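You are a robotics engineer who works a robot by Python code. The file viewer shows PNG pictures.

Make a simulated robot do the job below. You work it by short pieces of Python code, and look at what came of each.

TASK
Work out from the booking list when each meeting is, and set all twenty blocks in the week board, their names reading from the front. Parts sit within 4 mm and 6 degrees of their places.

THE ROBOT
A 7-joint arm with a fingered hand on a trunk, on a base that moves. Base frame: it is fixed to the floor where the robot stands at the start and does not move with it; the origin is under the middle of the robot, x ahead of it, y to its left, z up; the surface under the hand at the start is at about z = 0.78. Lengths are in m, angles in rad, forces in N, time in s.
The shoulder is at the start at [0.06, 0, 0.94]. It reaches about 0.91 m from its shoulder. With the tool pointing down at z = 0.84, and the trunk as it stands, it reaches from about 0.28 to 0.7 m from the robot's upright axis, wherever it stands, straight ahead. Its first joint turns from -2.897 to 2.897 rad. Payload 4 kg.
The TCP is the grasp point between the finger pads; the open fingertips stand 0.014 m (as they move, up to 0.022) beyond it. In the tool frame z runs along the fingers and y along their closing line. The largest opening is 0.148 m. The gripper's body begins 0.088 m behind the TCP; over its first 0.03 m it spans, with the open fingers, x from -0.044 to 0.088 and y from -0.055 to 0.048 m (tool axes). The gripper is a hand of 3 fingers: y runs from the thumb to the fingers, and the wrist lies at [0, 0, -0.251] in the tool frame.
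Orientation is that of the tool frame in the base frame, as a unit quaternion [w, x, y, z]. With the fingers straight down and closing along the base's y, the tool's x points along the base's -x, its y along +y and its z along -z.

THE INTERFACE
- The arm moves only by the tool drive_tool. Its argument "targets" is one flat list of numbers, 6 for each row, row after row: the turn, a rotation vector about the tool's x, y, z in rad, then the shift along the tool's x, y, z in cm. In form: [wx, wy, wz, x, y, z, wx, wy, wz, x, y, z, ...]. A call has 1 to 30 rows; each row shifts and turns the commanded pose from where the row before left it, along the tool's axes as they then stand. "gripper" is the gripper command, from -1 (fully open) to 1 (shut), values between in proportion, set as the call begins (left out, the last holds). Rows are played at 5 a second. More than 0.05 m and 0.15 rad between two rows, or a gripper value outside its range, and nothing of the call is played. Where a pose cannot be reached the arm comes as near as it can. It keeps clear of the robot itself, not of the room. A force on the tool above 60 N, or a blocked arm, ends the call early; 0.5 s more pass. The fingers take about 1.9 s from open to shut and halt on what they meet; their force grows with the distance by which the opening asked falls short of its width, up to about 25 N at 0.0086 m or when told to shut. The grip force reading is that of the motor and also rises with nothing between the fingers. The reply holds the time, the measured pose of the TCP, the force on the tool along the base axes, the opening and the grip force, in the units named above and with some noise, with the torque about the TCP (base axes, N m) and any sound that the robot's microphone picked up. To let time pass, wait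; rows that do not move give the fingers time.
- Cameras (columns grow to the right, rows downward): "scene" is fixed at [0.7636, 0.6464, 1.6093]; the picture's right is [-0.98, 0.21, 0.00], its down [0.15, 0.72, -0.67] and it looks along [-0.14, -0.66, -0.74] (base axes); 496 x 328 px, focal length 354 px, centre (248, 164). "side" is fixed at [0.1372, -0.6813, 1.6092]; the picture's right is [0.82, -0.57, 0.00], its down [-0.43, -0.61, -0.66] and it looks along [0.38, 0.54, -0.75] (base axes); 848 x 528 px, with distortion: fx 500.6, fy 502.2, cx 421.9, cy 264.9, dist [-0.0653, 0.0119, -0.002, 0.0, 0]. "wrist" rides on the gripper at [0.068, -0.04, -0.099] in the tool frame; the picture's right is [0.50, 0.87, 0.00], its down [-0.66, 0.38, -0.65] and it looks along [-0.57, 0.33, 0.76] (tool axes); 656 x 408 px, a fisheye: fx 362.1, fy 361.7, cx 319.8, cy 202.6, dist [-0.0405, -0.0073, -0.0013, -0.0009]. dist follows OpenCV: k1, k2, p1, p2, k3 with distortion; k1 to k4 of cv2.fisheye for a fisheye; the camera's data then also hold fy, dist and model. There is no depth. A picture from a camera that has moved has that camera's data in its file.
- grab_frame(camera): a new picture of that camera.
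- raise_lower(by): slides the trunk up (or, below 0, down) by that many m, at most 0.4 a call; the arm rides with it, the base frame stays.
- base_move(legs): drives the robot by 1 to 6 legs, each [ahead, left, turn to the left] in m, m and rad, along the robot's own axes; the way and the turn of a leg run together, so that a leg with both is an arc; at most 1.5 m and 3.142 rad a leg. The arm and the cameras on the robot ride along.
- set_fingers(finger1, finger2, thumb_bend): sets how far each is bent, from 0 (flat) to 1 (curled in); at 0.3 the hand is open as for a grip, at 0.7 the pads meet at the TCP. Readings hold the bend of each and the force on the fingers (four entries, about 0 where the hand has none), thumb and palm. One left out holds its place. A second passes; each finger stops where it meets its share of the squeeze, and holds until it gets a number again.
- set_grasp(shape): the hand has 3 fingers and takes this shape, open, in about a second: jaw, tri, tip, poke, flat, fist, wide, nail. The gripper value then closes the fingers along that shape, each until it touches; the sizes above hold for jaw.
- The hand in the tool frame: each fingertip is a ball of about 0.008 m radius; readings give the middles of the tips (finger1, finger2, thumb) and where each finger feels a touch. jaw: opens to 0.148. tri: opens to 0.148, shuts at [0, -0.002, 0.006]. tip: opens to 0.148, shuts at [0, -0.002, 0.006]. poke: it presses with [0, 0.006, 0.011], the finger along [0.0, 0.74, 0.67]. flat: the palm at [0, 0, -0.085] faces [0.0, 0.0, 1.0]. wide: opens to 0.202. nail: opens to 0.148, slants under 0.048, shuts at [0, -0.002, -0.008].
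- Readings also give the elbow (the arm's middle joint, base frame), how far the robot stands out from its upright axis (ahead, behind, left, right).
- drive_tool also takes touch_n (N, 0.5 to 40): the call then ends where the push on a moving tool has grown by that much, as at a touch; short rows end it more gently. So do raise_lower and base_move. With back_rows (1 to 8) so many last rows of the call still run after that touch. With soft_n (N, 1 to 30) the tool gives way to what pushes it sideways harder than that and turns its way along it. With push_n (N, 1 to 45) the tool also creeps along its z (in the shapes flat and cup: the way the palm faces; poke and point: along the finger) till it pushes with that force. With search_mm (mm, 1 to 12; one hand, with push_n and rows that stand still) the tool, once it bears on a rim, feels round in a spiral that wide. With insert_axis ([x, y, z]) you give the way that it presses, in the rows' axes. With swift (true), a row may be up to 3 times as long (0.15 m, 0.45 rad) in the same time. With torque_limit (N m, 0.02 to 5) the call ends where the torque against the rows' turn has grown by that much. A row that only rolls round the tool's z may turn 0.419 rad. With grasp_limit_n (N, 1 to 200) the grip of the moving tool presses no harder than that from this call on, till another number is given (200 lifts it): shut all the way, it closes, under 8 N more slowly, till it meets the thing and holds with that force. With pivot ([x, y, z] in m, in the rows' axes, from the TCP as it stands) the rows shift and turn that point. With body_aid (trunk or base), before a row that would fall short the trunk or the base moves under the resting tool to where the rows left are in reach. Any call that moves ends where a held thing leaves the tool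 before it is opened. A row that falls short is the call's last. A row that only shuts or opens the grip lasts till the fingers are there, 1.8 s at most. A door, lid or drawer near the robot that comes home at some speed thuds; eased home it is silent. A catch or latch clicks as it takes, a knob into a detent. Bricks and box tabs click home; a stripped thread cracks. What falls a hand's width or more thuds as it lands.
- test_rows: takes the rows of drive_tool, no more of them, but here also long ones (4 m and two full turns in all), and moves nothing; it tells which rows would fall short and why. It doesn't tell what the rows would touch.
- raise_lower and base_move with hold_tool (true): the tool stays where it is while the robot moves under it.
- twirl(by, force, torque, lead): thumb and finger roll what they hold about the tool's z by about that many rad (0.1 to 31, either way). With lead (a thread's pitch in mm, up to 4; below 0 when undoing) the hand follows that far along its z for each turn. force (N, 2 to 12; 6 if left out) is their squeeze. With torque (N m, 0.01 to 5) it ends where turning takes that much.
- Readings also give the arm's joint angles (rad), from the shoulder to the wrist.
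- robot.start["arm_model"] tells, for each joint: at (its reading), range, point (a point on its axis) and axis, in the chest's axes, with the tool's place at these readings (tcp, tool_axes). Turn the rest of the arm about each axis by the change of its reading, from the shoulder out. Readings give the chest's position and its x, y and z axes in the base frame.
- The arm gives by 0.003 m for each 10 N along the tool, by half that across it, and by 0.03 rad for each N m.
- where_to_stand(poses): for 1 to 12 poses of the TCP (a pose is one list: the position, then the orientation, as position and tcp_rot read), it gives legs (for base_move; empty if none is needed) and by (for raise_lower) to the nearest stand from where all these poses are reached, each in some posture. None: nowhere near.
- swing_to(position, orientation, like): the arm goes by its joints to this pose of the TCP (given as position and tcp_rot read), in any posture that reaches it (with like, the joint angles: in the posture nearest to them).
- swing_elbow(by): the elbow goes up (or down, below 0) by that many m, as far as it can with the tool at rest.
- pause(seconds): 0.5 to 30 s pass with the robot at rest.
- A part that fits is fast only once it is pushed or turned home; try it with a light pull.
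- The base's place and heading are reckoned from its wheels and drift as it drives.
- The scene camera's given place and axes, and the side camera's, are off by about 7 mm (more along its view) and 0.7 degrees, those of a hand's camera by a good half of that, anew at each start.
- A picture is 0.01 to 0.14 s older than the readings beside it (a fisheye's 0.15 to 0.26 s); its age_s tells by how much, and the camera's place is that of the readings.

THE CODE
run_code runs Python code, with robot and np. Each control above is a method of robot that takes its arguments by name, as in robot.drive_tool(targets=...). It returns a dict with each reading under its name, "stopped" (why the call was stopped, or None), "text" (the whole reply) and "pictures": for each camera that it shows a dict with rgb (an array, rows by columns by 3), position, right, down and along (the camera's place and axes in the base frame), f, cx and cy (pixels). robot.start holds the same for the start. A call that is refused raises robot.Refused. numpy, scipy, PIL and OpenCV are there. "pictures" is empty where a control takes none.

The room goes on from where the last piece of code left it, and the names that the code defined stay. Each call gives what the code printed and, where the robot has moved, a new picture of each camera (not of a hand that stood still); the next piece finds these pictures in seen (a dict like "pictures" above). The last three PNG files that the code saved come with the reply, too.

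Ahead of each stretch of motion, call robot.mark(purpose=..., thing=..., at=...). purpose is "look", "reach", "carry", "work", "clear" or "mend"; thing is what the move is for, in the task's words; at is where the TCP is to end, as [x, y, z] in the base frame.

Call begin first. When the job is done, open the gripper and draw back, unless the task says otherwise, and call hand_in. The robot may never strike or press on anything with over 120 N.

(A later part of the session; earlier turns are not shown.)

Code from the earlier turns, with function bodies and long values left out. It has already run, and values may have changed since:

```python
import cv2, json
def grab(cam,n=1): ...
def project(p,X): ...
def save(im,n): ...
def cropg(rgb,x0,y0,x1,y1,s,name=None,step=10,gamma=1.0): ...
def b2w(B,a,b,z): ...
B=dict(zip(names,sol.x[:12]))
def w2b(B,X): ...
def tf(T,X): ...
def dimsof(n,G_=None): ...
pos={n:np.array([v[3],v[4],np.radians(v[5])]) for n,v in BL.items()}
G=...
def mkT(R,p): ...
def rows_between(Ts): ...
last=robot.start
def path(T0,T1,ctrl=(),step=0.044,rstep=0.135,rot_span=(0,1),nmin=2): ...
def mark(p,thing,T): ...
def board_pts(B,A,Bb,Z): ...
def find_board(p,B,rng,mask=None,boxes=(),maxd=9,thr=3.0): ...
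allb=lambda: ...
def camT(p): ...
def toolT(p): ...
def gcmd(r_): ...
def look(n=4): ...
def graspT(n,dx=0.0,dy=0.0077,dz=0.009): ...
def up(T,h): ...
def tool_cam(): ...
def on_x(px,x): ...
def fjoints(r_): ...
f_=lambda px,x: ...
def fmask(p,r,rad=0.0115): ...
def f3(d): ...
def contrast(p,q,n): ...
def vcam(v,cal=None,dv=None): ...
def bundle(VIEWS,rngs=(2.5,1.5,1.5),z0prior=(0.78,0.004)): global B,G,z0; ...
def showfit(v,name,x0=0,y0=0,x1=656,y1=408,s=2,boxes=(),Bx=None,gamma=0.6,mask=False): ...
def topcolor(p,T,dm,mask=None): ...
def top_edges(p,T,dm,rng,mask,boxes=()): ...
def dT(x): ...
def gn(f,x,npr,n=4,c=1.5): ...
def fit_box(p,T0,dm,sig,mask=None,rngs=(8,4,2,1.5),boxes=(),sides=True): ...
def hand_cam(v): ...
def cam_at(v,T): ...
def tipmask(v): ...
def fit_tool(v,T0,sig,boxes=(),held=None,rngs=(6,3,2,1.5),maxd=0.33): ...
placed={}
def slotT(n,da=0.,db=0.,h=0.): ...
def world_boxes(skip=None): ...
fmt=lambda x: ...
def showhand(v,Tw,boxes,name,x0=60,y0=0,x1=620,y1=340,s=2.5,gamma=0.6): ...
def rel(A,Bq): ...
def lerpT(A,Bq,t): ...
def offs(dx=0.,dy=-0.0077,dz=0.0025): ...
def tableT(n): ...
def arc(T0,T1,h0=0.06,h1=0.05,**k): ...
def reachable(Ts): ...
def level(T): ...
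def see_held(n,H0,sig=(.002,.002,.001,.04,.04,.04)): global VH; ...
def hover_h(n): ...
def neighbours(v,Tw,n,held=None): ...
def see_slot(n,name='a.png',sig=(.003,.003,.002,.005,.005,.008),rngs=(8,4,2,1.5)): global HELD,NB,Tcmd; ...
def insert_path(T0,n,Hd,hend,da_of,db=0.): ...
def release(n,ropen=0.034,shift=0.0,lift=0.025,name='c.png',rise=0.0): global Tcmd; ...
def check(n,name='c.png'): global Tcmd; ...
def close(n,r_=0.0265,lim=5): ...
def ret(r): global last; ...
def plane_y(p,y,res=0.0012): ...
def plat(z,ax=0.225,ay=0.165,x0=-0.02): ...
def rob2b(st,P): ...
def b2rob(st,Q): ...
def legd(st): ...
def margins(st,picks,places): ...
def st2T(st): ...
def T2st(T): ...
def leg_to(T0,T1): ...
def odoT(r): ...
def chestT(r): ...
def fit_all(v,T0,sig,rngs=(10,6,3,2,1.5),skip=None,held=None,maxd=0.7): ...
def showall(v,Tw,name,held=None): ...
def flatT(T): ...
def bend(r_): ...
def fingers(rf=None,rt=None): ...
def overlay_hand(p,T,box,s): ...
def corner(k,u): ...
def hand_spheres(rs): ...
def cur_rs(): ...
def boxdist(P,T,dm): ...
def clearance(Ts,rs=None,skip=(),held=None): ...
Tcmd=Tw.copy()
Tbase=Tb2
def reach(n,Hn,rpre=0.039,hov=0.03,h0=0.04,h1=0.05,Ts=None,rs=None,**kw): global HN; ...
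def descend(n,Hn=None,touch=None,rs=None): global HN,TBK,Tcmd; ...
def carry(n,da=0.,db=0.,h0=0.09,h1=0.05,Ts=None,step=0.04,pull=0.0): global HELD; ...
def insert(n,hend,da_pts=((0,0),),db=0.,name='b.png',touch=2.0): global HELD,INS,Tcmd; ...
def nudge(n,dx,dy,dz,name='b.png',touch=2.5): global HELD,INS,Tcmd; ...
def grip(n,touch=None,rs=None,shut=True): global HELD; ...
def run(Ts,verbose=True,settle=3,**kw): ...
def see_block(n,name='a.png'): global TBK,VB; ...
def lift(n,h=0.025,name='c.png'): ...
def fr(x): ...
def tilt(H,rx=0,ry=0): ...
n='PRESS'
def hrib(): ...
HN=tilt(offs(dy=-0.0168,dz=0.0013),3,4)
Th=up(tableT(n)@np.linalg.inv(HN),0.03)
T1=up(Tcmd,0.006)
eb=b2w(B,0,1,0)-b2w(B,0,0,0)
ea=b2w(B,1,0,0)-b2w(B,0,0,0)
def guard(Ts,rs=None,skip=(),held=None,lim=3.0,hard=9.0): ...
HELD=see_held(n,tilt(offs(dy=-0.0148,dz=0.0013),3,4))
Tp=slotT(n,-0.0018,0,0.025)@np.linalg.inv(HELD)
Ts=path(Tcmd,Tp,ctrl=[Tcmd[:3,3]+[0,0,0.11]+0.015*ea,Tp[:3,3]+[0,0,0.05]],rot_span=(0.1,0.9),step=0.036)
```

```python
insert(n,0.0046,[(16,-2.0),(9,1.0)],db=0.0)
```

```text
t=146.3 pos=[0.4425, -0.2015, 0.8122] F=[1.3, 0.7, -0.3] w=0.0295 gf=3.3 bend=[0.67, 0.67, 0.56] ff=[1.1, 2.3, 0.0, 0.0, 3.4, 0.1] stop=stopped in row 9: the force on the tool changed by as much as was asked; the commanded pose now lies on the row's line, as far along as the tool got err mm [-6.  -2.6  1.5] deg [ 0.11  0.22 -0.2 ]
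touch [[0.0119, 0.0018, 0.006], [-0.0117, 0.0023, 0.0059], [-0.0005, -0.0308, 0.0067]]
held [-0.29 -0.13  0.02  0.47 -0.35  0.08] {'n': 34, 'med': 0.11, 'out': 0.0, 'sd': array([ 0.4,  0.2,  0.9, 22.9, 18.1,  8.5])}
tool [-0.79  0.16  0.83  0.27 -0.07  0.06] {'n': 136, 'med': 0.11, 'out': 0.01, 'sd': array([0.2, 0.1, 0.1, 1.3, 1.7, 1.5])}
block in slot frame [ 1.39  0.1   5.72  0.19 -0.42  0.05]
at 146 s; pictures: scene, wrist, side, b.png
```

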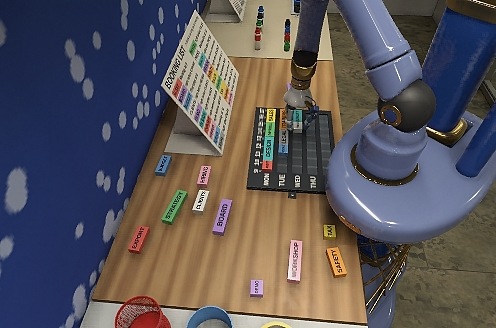

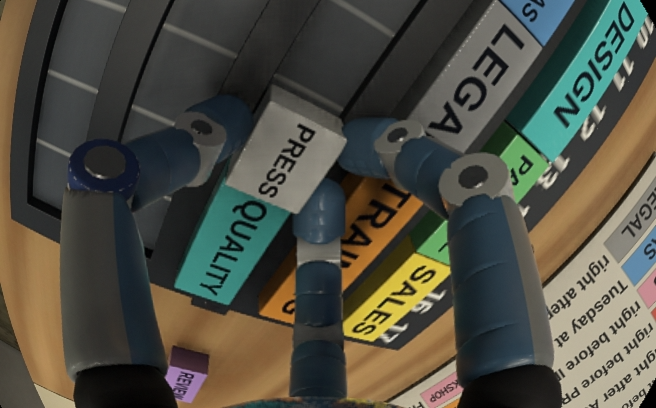

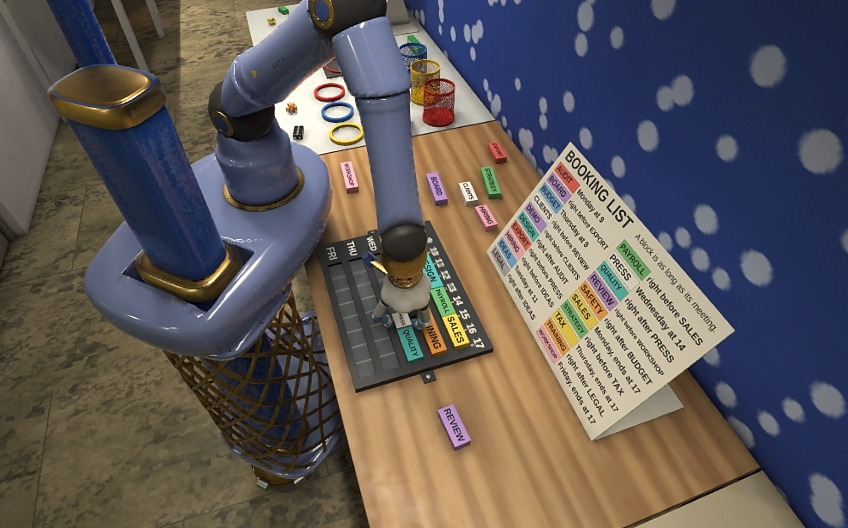

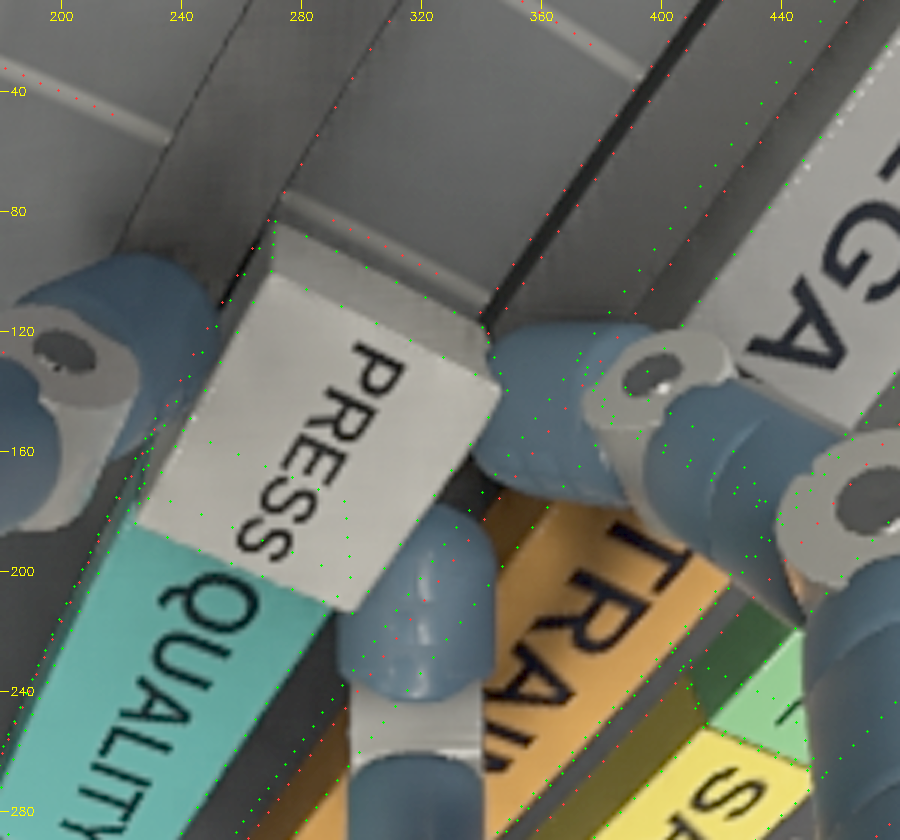

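```python
nudge(n,-0.6,0.0,-1.2,touch=3.0)
```

```text
t=147.5 pos=[0.4424, -0.2014, 0.8121] F=[0.1, -0.1, 1.7] w=0.0289 gf=3.7 bend=[0.67, 0.67, 0.56] ff=[0.9, 2.5, 0.0, 0.0, 3.9, 0.0] stop=stopped in row 4: the force on the tool changed by as much as was asked; the commanded pose now lies on the row's line, as far along as the tool got err mm [-6.2 -2.3  1.6] deg [ 0.1  -0.06 -0.17]
touch [[0.0119, 0.002, 0.0063], [-0.0132, 0.0038, 0.0059], [-0.0005, -0.0309, 0.0085]]
held [ 0.03  0.06 -0.01 -0.04  0.16  0.  ] {'n': 33, 'med': 0.08, 'out': 0.0, 'sd': array([ 0.4,  0.2,  0.9, 24.2, 18.1,  8.7])}
tool [-0.37  0.01 -1.07  0.02 -0.02 -0.01] {'n': 137, 'med': 0.11, 'out': 0.0, 'sd': array([0.2, 0.1, 0.1, 1.3, 1.7, 1.5])}
block in slot frame [ 1.31  0.12  5.54  0.14 -0.28  0.06]
at 148 s; pictures: scene, wrist, side, b.png
```

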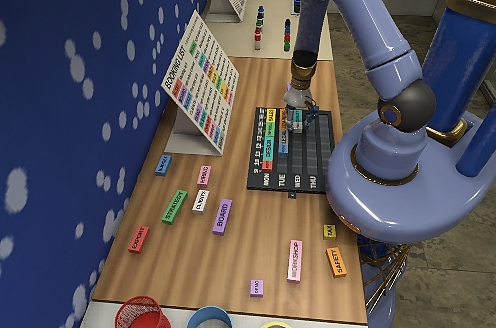

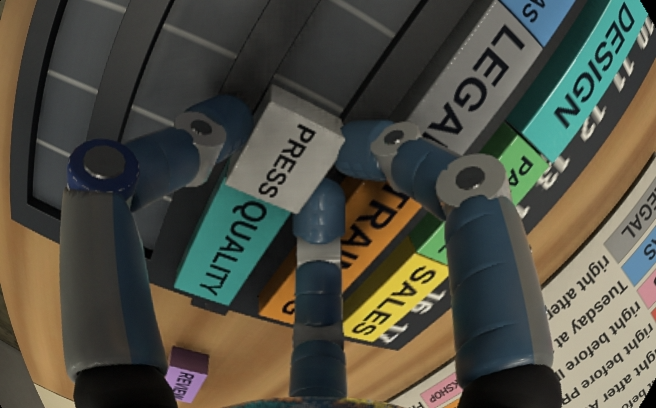

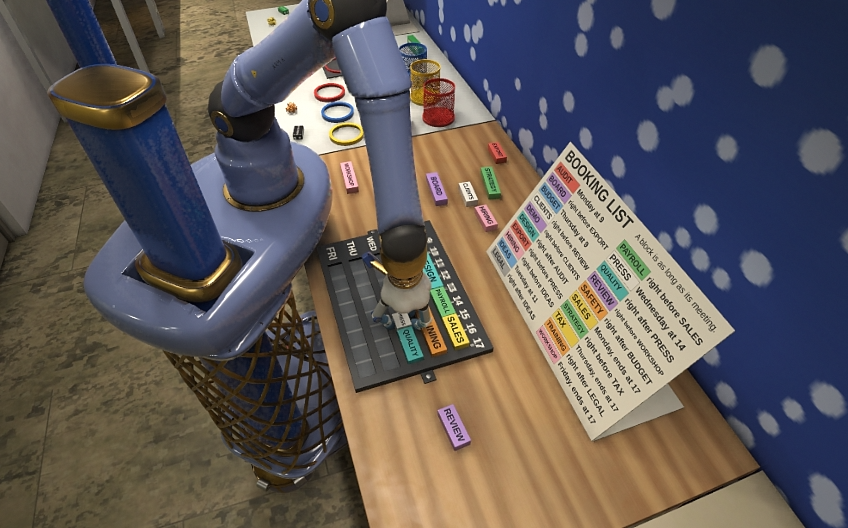

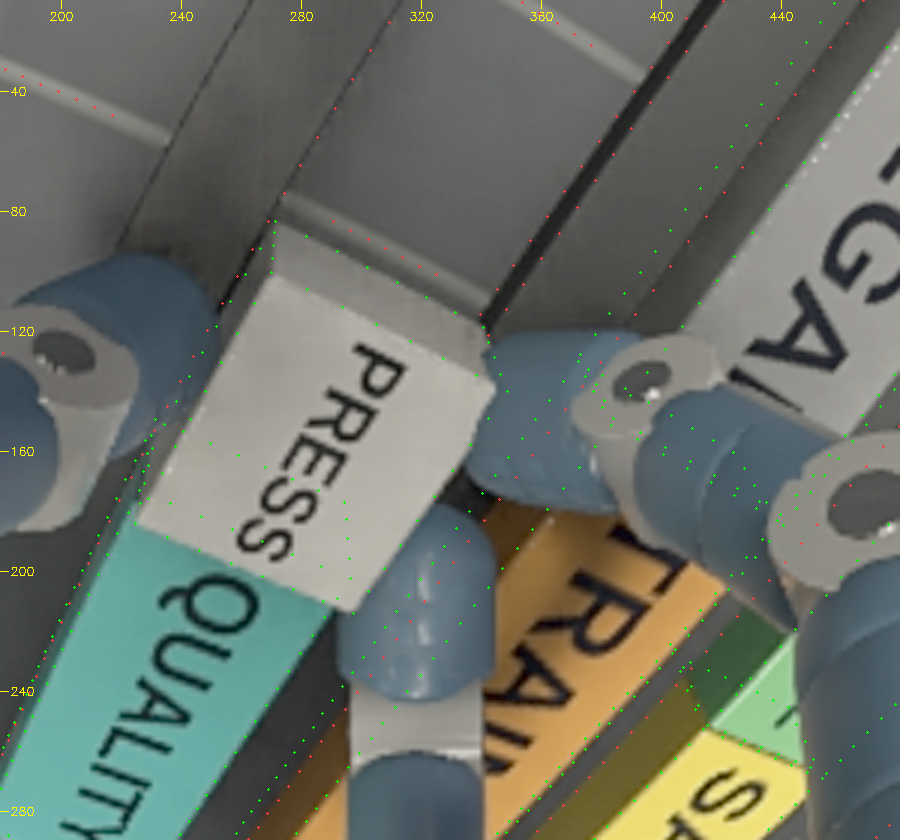

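```python
mark('clear',n+' block',up(Tcmd,0.025))
r=fingers(0.019,0.043)
v=look(); H,x,info=fit_box(hand_cam(v),HELD@dT(np.array([0,0,-0.004,0,0,0])),dimsof(n),[.002,.002,.003,.08,.06,.04],tipmask(v),sides=False,rngs=(10,6,3,2,1.5)); print(fmt(x),info,rel(slotT(n),Tcmd@H))
showhand(v,Tcmd,world_boxes(n)+[(Tcmd@H,dimsof(n))],'a.png',180,10,480,290,3)
```

```text
t=148.8 pos=[0.4428, -0.2009, 0.8129] F=[-2.1, 1.4, 2.2] w=0.0409 gf=1.2 bend=[0.65, 0.65, 0.5] ff=[0.0, 3.0, 0.0, 0.0, 0.0, 0.0] stop=None [0.2777, 0.1088, 0.544] [0.2781, 0.1068, 1.1374] [0.261, 0.33, 0.322, 0.413] [1.644, 0.754, -0.253, 2.136, 0.709, 0.435, -1.693]
tips [[0.015, 0.0092, 0.0059], [-0.0136, 0.0075, 0.006], [0.0007, -0.0439, 0.0066]] touch [None, [-0.0212, 0.0173, 0.0044], None]
[-0.1  -1.06 -0.43  4.82  0.16  0.01] {'n': 49, 'med': 0.15, 'out': 0.02, 'sd': array([ 0.3,  0.2,  0.7, 24.9, 15.3,  8.5])} [ 1.24 -0.93  1.1   4.95 -0.12  0.08]
at 149 s; pictures: scene, wrist, side, a.png
```

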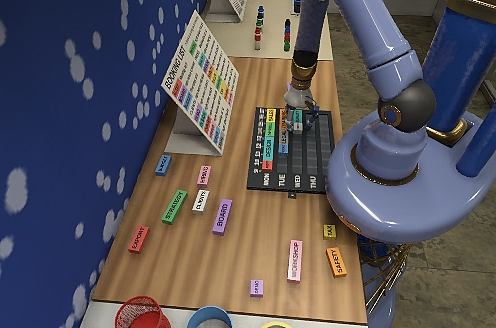

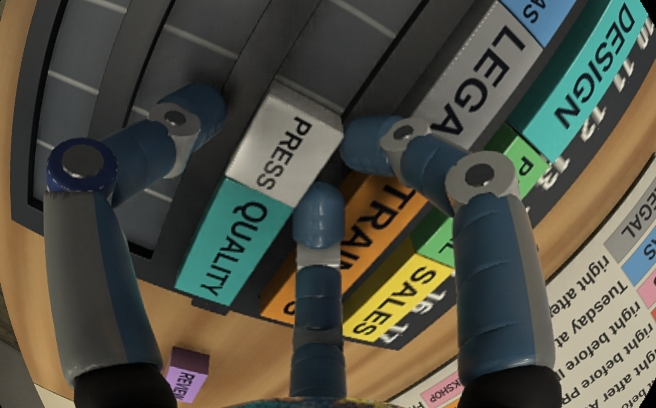

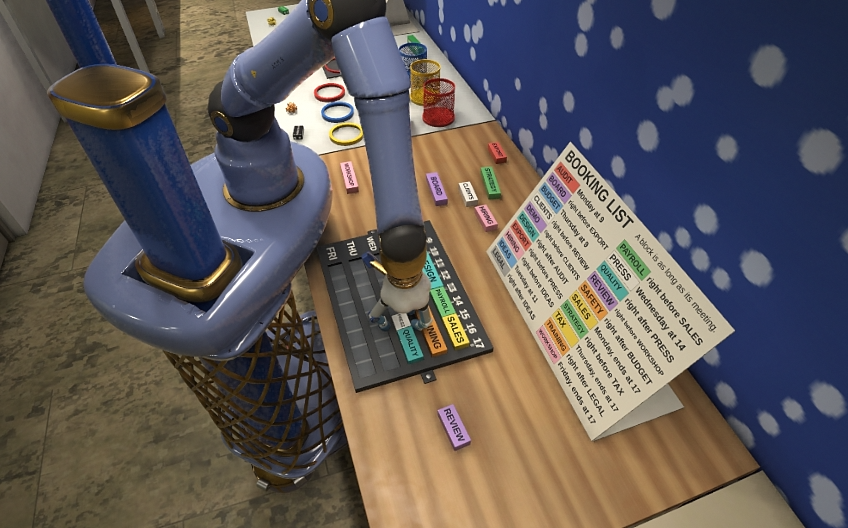

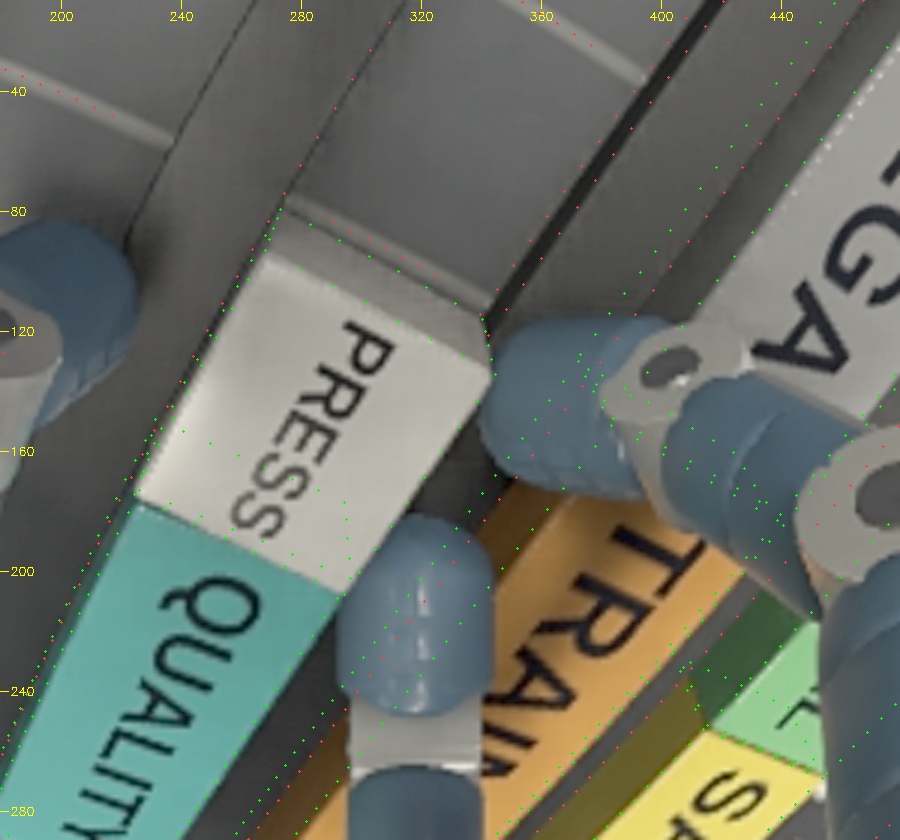

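```python
def check(n,name='c.png'):
    global Tcmd
    v=look(); placed[n]=slotT(n,INS[0]/1000)
    if last['stopped']: Tcmd=mkT(Tcmd[:3,:3],np.r_[TXY,Tcmd[2,3]])
    Tw,x,info=fit_tool(v,Tcmd,[.002,.002,.002,.005,.005,.008],world_boxes(),rngs=(8,4,2,1.5)); print('tool',fmt(x),info); Tcmd=Tw
    Tb,x,info=fit_box(cam_at(v,Tw),slotT(n),dimsof(n),[.002,.002,.003,.08,.06,.04],fmask(v['p'],v['r']),sides=False); print('PLACED',n,fmt(x),info)
    Tb,x,info=fit_box(cam_at(v,Tw),slotT(n),dimsof(n),[.002,.002,.0002,.002,.002,.04],fmask(v['p'],v['r']),sides=False); print('  if flat',fmt(x),info['med'],info['out'])
    placed[n]=Tb; placed.update(neighbours(v,Tw,n))
    showhand(v,Tw,world_boxes(),name,140,0,500,300,3)
TXY=Tcmd[:2,3].copy(); lift(n); TILTED=False
```

```text
t=150.2 pos=[0.4449, -0.2013, 0.8367] F=[-0.2, -1.0, 0.8] w=0.0403 gf=0.2 bend=[0.64, 0.64, 0.51] ff=[0.0, 0.0, 0.0, 0.0, 0.0, 0.1] stop=None err mm [-3.6 -1.8  0.2] deg [ 0.01 -0.15 -0.1 ]
tool [-0.15  0.79 -0.24 -0.06 -0.01 -0.04] {'n': 134, 'med': 0.1, 'out': 0.0, 'sd': array([0.2, 0.2, 0.2, 1.5, 1.6, 1.7])}
PLACED PRESS [ 1.15 -0.48  0.06  0.01  0.58  0.21] {'n': 54, 'med': 0.08, 'out': 0.0, 'sd': array([ 0.3,  0.2,  0.9, 24.3, 18.4,  7.5])}
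  if flat [ 1.16 -0.46 -0.03  0.    0.01  0.14] 0.1 0.0
  neighbour QUALITY [ 0.77 -0.51  0.2  -0.   -0.05  0.03] was [-0.61 -0.38] n 82 sd [0.3 0.1]
at 150 s; pictures: scene, wrist, side, c.png
```

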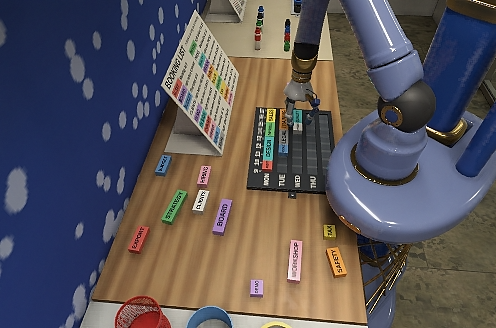

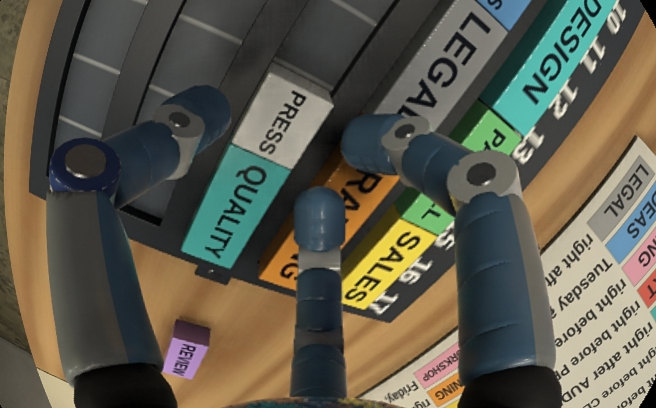

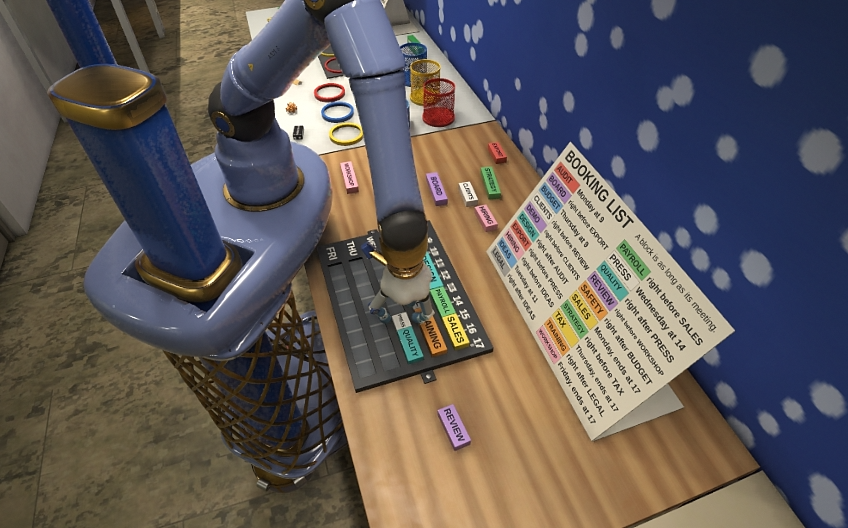

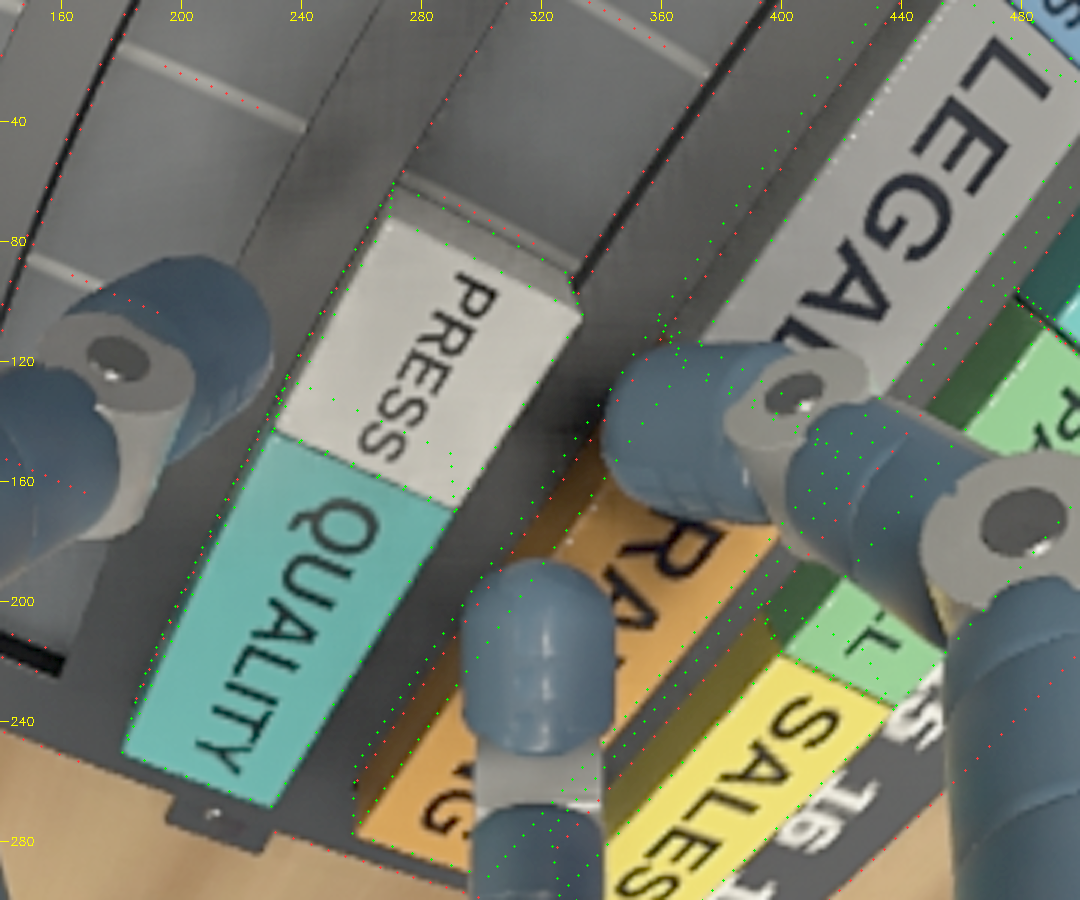

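```python
import inspect
v=look()
print(np.round(Tcmd,4))
```

```text
[[ 0.2586  0.9626  0.0809  0.4492]
 [ 0.9594 -0.2657  0.0951 -0.1999]
 [ 0.113   0.053  -0.9922  0.8368]
 [ 0.      0.      0.      1.    ]]
at 150 s; pictures: none, as the robot has not moved
```

```python
showall(v,Tcmd,'a.png')
```

```text
at 150 s; pictures: a.png
```

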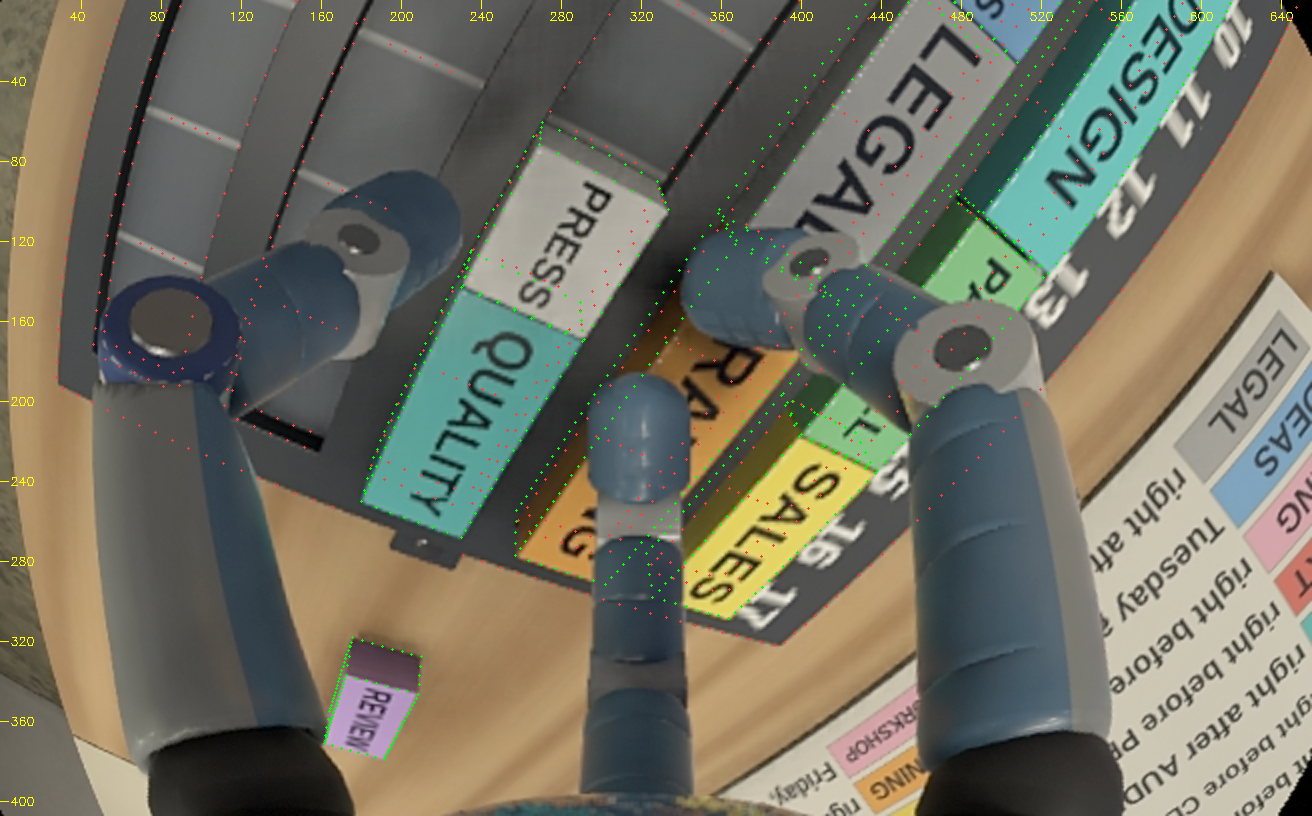

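```python
print({k:np.round(pos[k],3) for k in pos if k not in placed}); print(T2st(Tbase), last['joint angles'], last['chest position'])
def trial(Tlist):
    Ts=[Tcmd]
    for T in Tlist: Ts+=path(Ts[-1],T,step=0.2,rstep=0.6)[1:]
    return robot.test_rows(targets=rows_between(Ts))['text']
for n in ['EXPORT','HIRING','STRATEGY','BUDGET','BOARD','CLIENTS']:
    Tg=tableT(n)@np.linalg.inv(offs(dz=0.002))
    Tp=slotT(n)@np.linalg.inv(offs(dz=0.002))
    print(n,w2b(B,Tg[:3,3]).round(3),clearance([Tg,Tg],[0.039]*3,skip=(n,)))
    print('   place',w2b(B,Tp[:3,3]).round(3),clearance([Tp,Tp],[0.0265]*3,skip=(n,'board')))
    print('   ',trial([up(Tg,0.04),Tg,up(Tg,0.04),up(Tp,0.04),Tp])[:400])
ps=grab('scene',2); save(cropg(ps['rgb'],0,0,496,328,2.5,None,40,0.7),'b.png')
ps=grab('side',2); save(cropg(ps['rgb'],0,0,848,528,1.6,None,40,0.7),'c.png')
```

```text
{'HIRING': array([-0.03 , -0.172, -0.008]), 'BOARD': array([-0.169, -0.097, -0.102]), 'EXPORT': array([-0.259, -0.305, -0.1  ]), 'BUDGET': array([ 0.003, -0.307, -0.06 ]), 'SAFETY': array([-0.28 ,  0.203,  0.225]), 'STRATEGY': array([-0.148, -0.236, -0.214]), 'TAX': array([-0.195,  0.191, -0.022]), 'DEMO': array([-0.363,  0.011,  0.04 ]), 'CLIENTS': array([-0.125, -0.165, -0.1  ]), 'REVIEW': array([0.428, 0.086, 0.065]), 'WORKSHOP': array([-0.285,  0.101, -0.068])}
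(-0.052134663419611274, 0.3391346459759012, 0.837921623110876) [1.6, 0.689, -0.304, 2.149, 0.663, 0.492, -1.644] [0.2783, 0.1065, 1.1374]
EXPORT [-0.258 -0.313  0.801] {'wall': 16.6}
   place [0.144 0.1   0.808] {'LEGAL': 0.7, 'IDEAS': 0.9, 'TRAINING': 1.3, 'PRESS': 6.7, 'wall': 431.9}
    every row is in reach
fingertips at the last pose, as now bent (base frame): [[0.465, -0.135, 0.803], [0.457, -0.166, 0.803], [0.41, -0.135, 0.803]]
HIRING [-0.03  -0.18   0.801] {'STRATEGY': 18.6, 'CLIENTS': 24.1, 'wall': 152.2}
   place [0.036 0.054 0.808] {'DESIGN': 0.9, 'AUDIT': 1.0, 'IDEAS': 6.6, 'wall': 385.9}
    every row is in reach
fingertips at the last pose, as now bent (base frame): [[0.54, -0.044, 0.803], [0.532, -0.075, 0.803], [0.485, -0.044, 0.803]]
STRATEGY [-0.147 -0.243  0.801] {'CLIENTS': 5.6, 'wall': 80.8}
   place [0.198 0.146 0.808] {'QUALITY': 0.5, 'PRESS': 1.7, 'wall': 477.9}
    every row is in reach
fingertips at the last pose, as now bent (base frame): [[0.406, -0.173, 0.803], [0.398, -0.204, 0.803], [0.351, -0.173, 0.803]]
BUDGET [ 0.003 -0.314  0.801] {'wall': 17.4, 'list': 19.3}
   place [0.036 0.146 0.808] {'platform': -9.9, 'wall': 477.9}
    would fall short: row 11, 12, 13, 14 (row 11: joint 4 at its end (1 is at the shoulder); short by 0.013 m and 0.0 rad; the last pose is in reach with the trunk moved by -0.25 m; with body_aid the robot looks for a place from which the rows are in reach)
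fingertips at the last pose, as now bent (base frame): [[0.452, -0.018, 0.803], [0.444, -0.049, 0.803], [0.397, -0.018, 0.803]]
BOARD [-0.169 -0.105  0.801] {'CLIENTS': 17.0, 'wall': 225.0}
   place [0.054 0.1   0.808] {'IDEAS': 0.7, 'LEGAL': 14.0, 'platform': 21.4, 'wall': 431.9}
    would fall short: row 10, 11 (row 10: joint 4 at its end (1 is at the shoulder); short by 0.03 m and 0.017 rad; another posture of the arm reaches the last pose; with body_aid the robot looks for a place from which the rows are in reach)
fingertips at the last pose, as now bent (base frame): [[0.491, -0.048, 0.803], [0.483, -0.079, 0.803], [0.436, -0.049, 0.803]]
CLIENTS [-0.125 -0.173  0.801] {'HIRING': 8.0, 'BOARD': 8.8, 'STRATEGY': 14.2, 'wall': 157.0}
   place [0.072 0.192 0.808] {'platform': -2.3, 'wall': 524.0}
    would fall short: row 11, 12, 13, 14 (row 11: joint 4 at its end (1 is at the shoulder); short by 0.096 m and 0.017 rad; the last pose is in reach with the trunk moved by -0.25 m; with body_aid the robot looks for a place from which the rows are in reach)
fingertips at the last pose, as now bent (base frame): [[0.398, -0.039, 0.803], [0.389, -0.07, 0.803], [0.342, -0.039, 0.803]]
at 150 s; pictures: scene, wrist, side, b.png, c.png
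```

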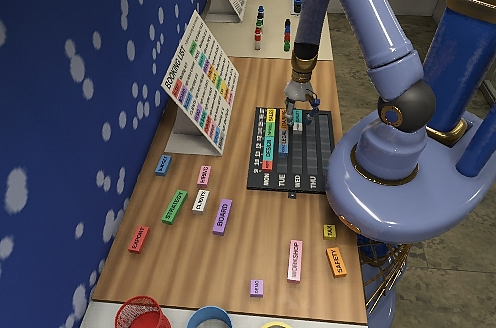

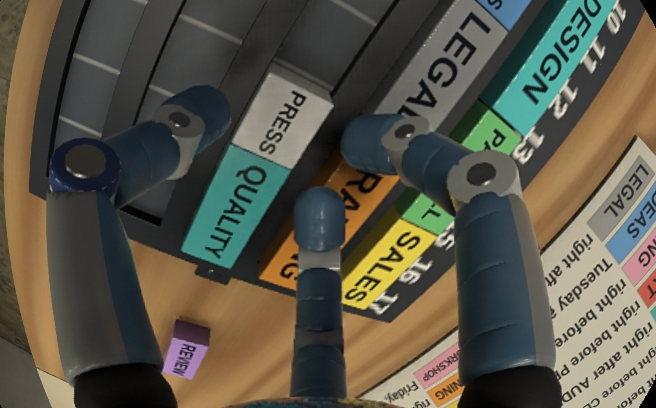

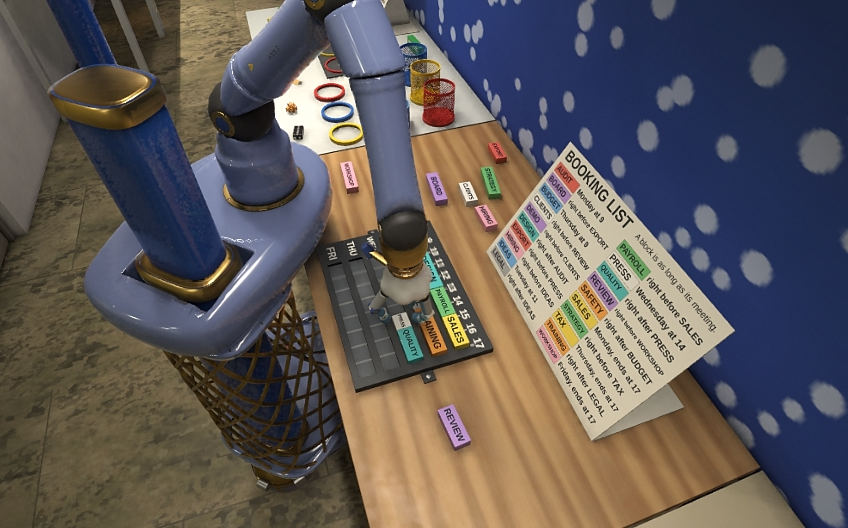

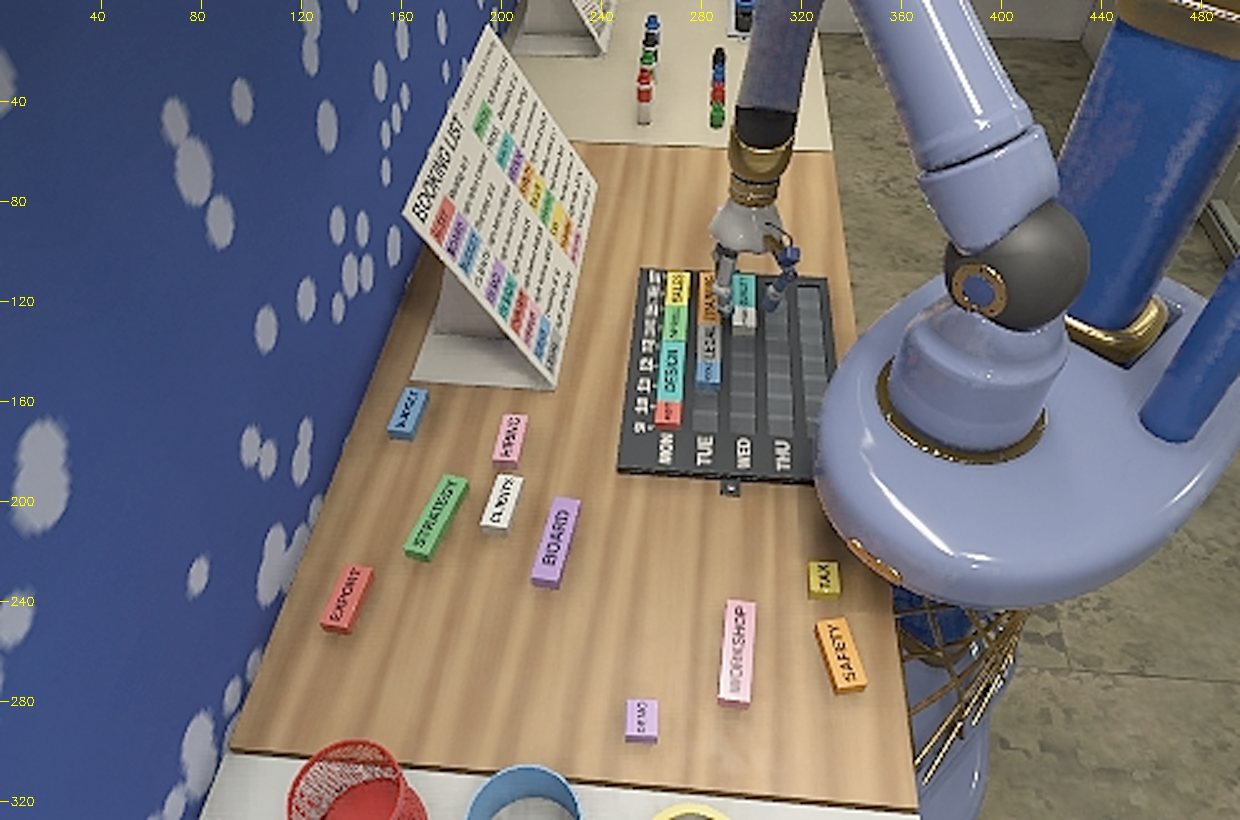

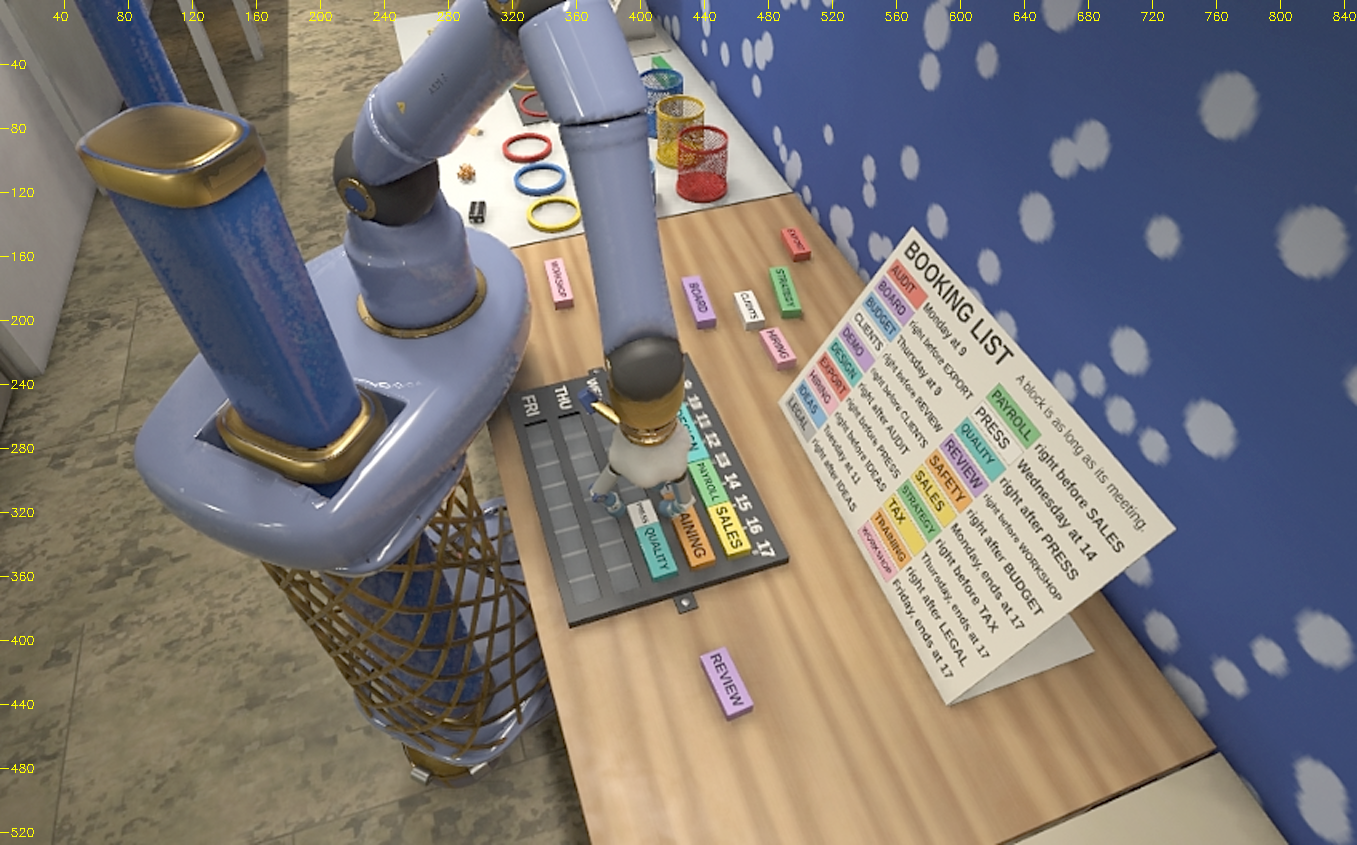

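```python
n='EXPORT'; HELD=None; TILTED=False
Hn=offs(dz=0.002); Tg=tableT(n)@np.linalg.inv(Hn)
Th=up(Tg,0.03); Th[:3,3]+=eb*0.012
Ts=path(Tcmd,Th,ctrl=[Tcmd[:3,3]+[0,0,0.04]-ea*0.06,Th[:3,3]+[0,0,0.05]+eb*0.06+ea*0.03],rot_span=(0.05,0.9))
print(len(Ts))
reach(n,Hn,Ts=Ts)
print(last['joint angles'],last['chest position'],last['elbow'])
```

```text
18
at grasp [-0.258  -0.3131  0.8005] {'EXPORT': 3.4, 'wall': 16.6}
clearance {'TRAINING': 15.3, 'EXPORT': 17.0, 'PRESS': 17.4, 'LEGAL': 23.0, 'QUALITY': 23.5, 'board': 26.8, 'wall': 28.6}
t=154.3 pos=[0.9527, 0.1233, 0.8311] F=[0.1, -0.7, -1.0] w=0.0604 gf=0.0 bend=[0.53, 0.53, 0.54] ff=[0.0, 0.1, 0.1, 0.0, 0.0, 0.0] stop=None err mm [-4.3 -2.5  0.6] deg [-0.03 -0.16 -0.17]
seen EXPORT [ 1.87  1.12  0.52 -0.05 -0.02  0.22] {'n': 127, 'med': 0.08, 'out': 0.0, 'sd': array([0.2, 0.1, 0.4, 4.2, 4.3, 2.9])}
[0.36, 1.262, -0.496, 0.915, 0.543, 1.07, 0.136] [0.2784, 0.1067, 1.1376] [0.6595, 0.1825, 1.2109]
at 154 s; pictures: scene, wrist, side, a.png
```

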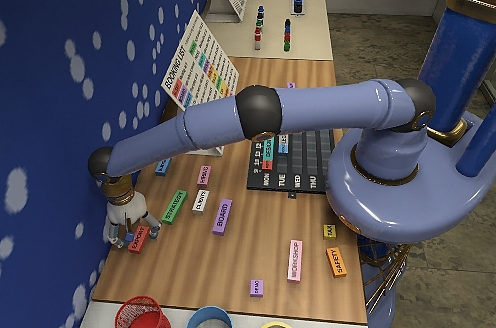

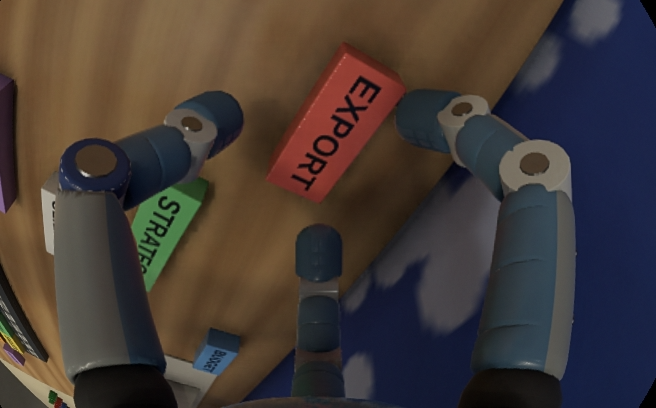

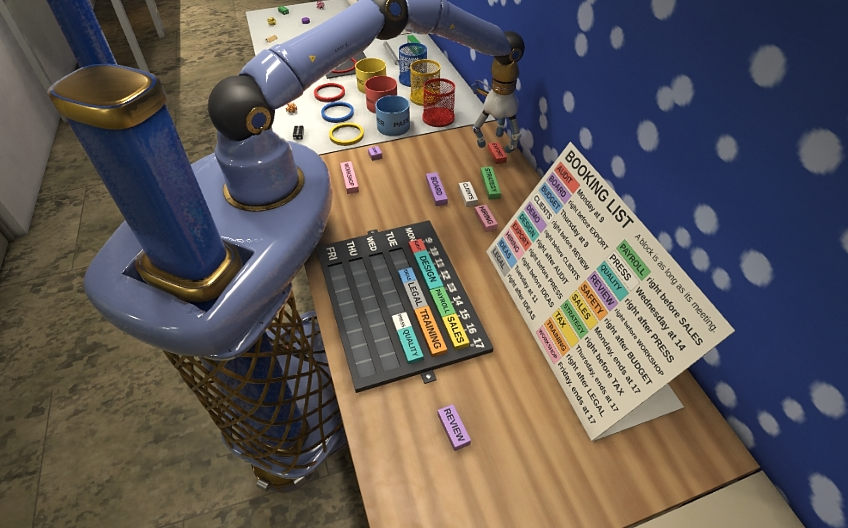

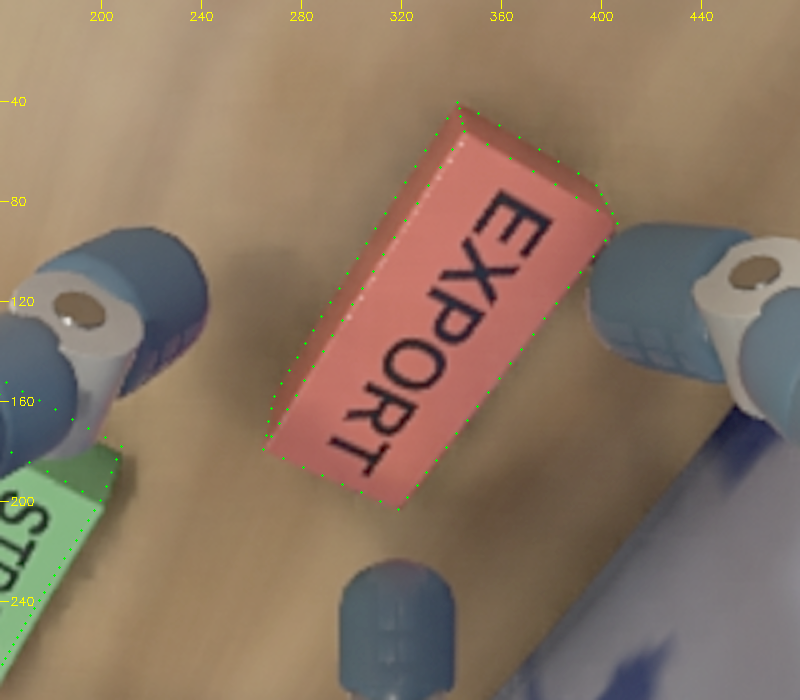

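```python
Tc=Tcmd.copy(); Tc[:3,3]+=tableT(n)[:3,3]-TBK[:3,3]
p=cam_at(VB,Tc); im=cropg(p['rgb'],200,0,656,408,2.4,None,40,0.7)
for bb,col in [(-0.380,(255,0,0)),(-0.370,(255,255,0))]:
    X=np.array([b2w(B,a,bb,0.780) for a in np.arange(-0.45,0.1,0.01)])
    for u,w in project(p,X): cv2.circle(im,(int((u-200)*2.4+.7),int(w*2.4+.7)),2,col,-1)
save(im,'a.png')
```

```text
at 154 s; pictures: a.png
```

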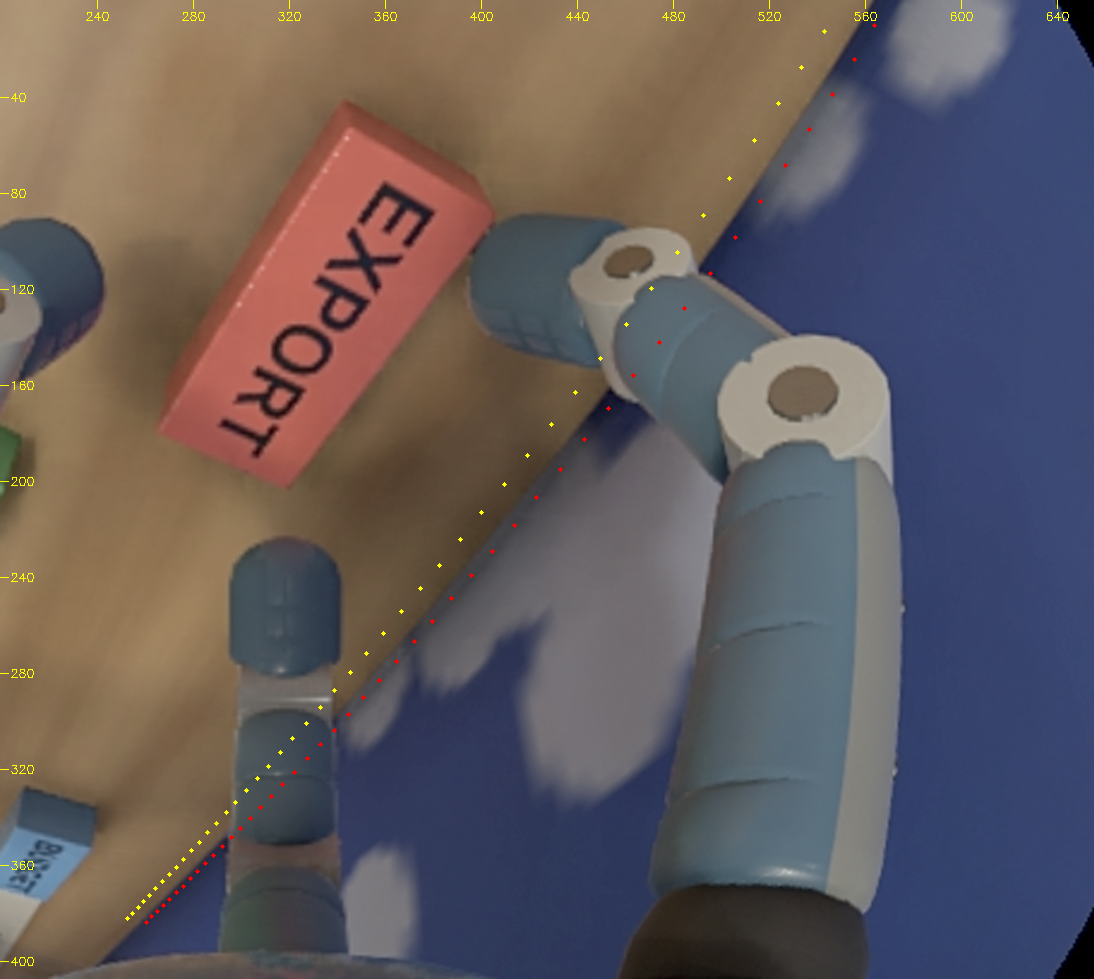

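```python
grip(n,touch=3.0)
carry(n,da=-0.001,pull=0.03,h0=0.08)
```

```text
clearance {'wall': 16.8}
t=156.9 pos=[0.9648, 0.1174, 0.8001] F=[-0.1, -0.7, 0.4] w=0.0604 gf=0.1 bend=[0.53, 0.53, 0.54] ff=[0.0, 0.1, 0.0, 0.0, 0.0, 0.0] stop=None err mm [-3.7 -5.  -0.4] deg [-0.03 -0.16 -0.4 ]
before closing [-1.17 -0.93 -0.59 -0.2  -0.21  0.3 ] {'n': 127, 'med': 0.11, 'out': 0.0, 'sd': array([0.1, 0.1, 0.2, 4.6, 4. , 2.4])}
t=158.4 pos=[0.9648, 0.1174, 0.8] F=[-0.2, -0.5, 0.1] w=0.0412 gf=4.7 bend=[0.61, 0.62, 0.58] ff=[2.7, 2.1, 0.0, 0.1, 4.7, 0.0] stop=None err mm [-3.7 -5.  -0.5] deg [-0.03 -0.16 -0.4 ]
tips [[0.021, 0.0141, 0.0047], [-0.0205, 0.0128, 0.0036], [0.0, -0.0288, 0.0053]] touch [[0.0212, 0.0059, 0.0043], [-0.0202, 0.0073, 0.0047], [-0.0003, -0.0228, 0.006]]
held [-1.04 -0.59 -0.09  0.99 -0.28 -0.27] {'n': 84, 'med': 0.12, 'out': 0.0, 'sd': array([0.1, 0.1, 0.3, 8.6, 6.4, 3.1])} z 0.0021
clearance {'PRESS': 7.3, 'STRATEGY': 11.5, 'LEGAL': 14.3, 'IDEAS': 17.0, 'board': 17.7, 'TRAINING': 17.7, 'wall': 20.9}
t=162.8 pos=[0.4523, -0.148, 0.8314] F=[0.3, 0.8, -1.2] w=0.0401 gf=4.8 bend=[0.62, 0.62, 0.58] ff=[2.8, 2.5, 0.0, 0.1, 5.2, 0.1] stop=None err mm [-6.2 -1.9 -1.6] deg [ 0.39 -0.14 -0.3 ]
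tips [[0.0214, 0.0132, 0.005], [-0.0202, 0.0129, 0.0048], [0.0, -0.0288, 0.0053]] touch [[0.0207, 0.0078, 0.0042], [-0.0199, 0.0068, 0.0052], [0.0003, -0.0227, 0.0065]] [1.531, 0.613, -0.197, 2.37, 0.606, 0.208, -1.452] [0.2783, 0.1066, 1.1376]
held [ 0.08 -0.49 -0.1   0.22  0.38  0.45] {'n': 91, 'med': 0.16, 'out': 0.01, 'sd': array([0.1, 0.1, 0.3, 8.3, 6.1, 2.9])} z 0.0022
tool [-0.45 -1.06  2.45 -0.11  0.28  0.11] {'n': 146, 'med': 0.09, 'out': 0.0, 'sd': array([0.2, 0.1, 0.2, 1.5, 1.6, 1.7])}
block in slot frame [-0.5  -1.54 22.43  1.31  0.38  0.08]
  neighbour PRESS [ 1.17 -0.55 -0.01  0.    0.01  0.17] was [ 1.16 -0.46] n 15 sd [1.  0.2]
at 163 s; pictures: scene, wrist, side, a.png
```

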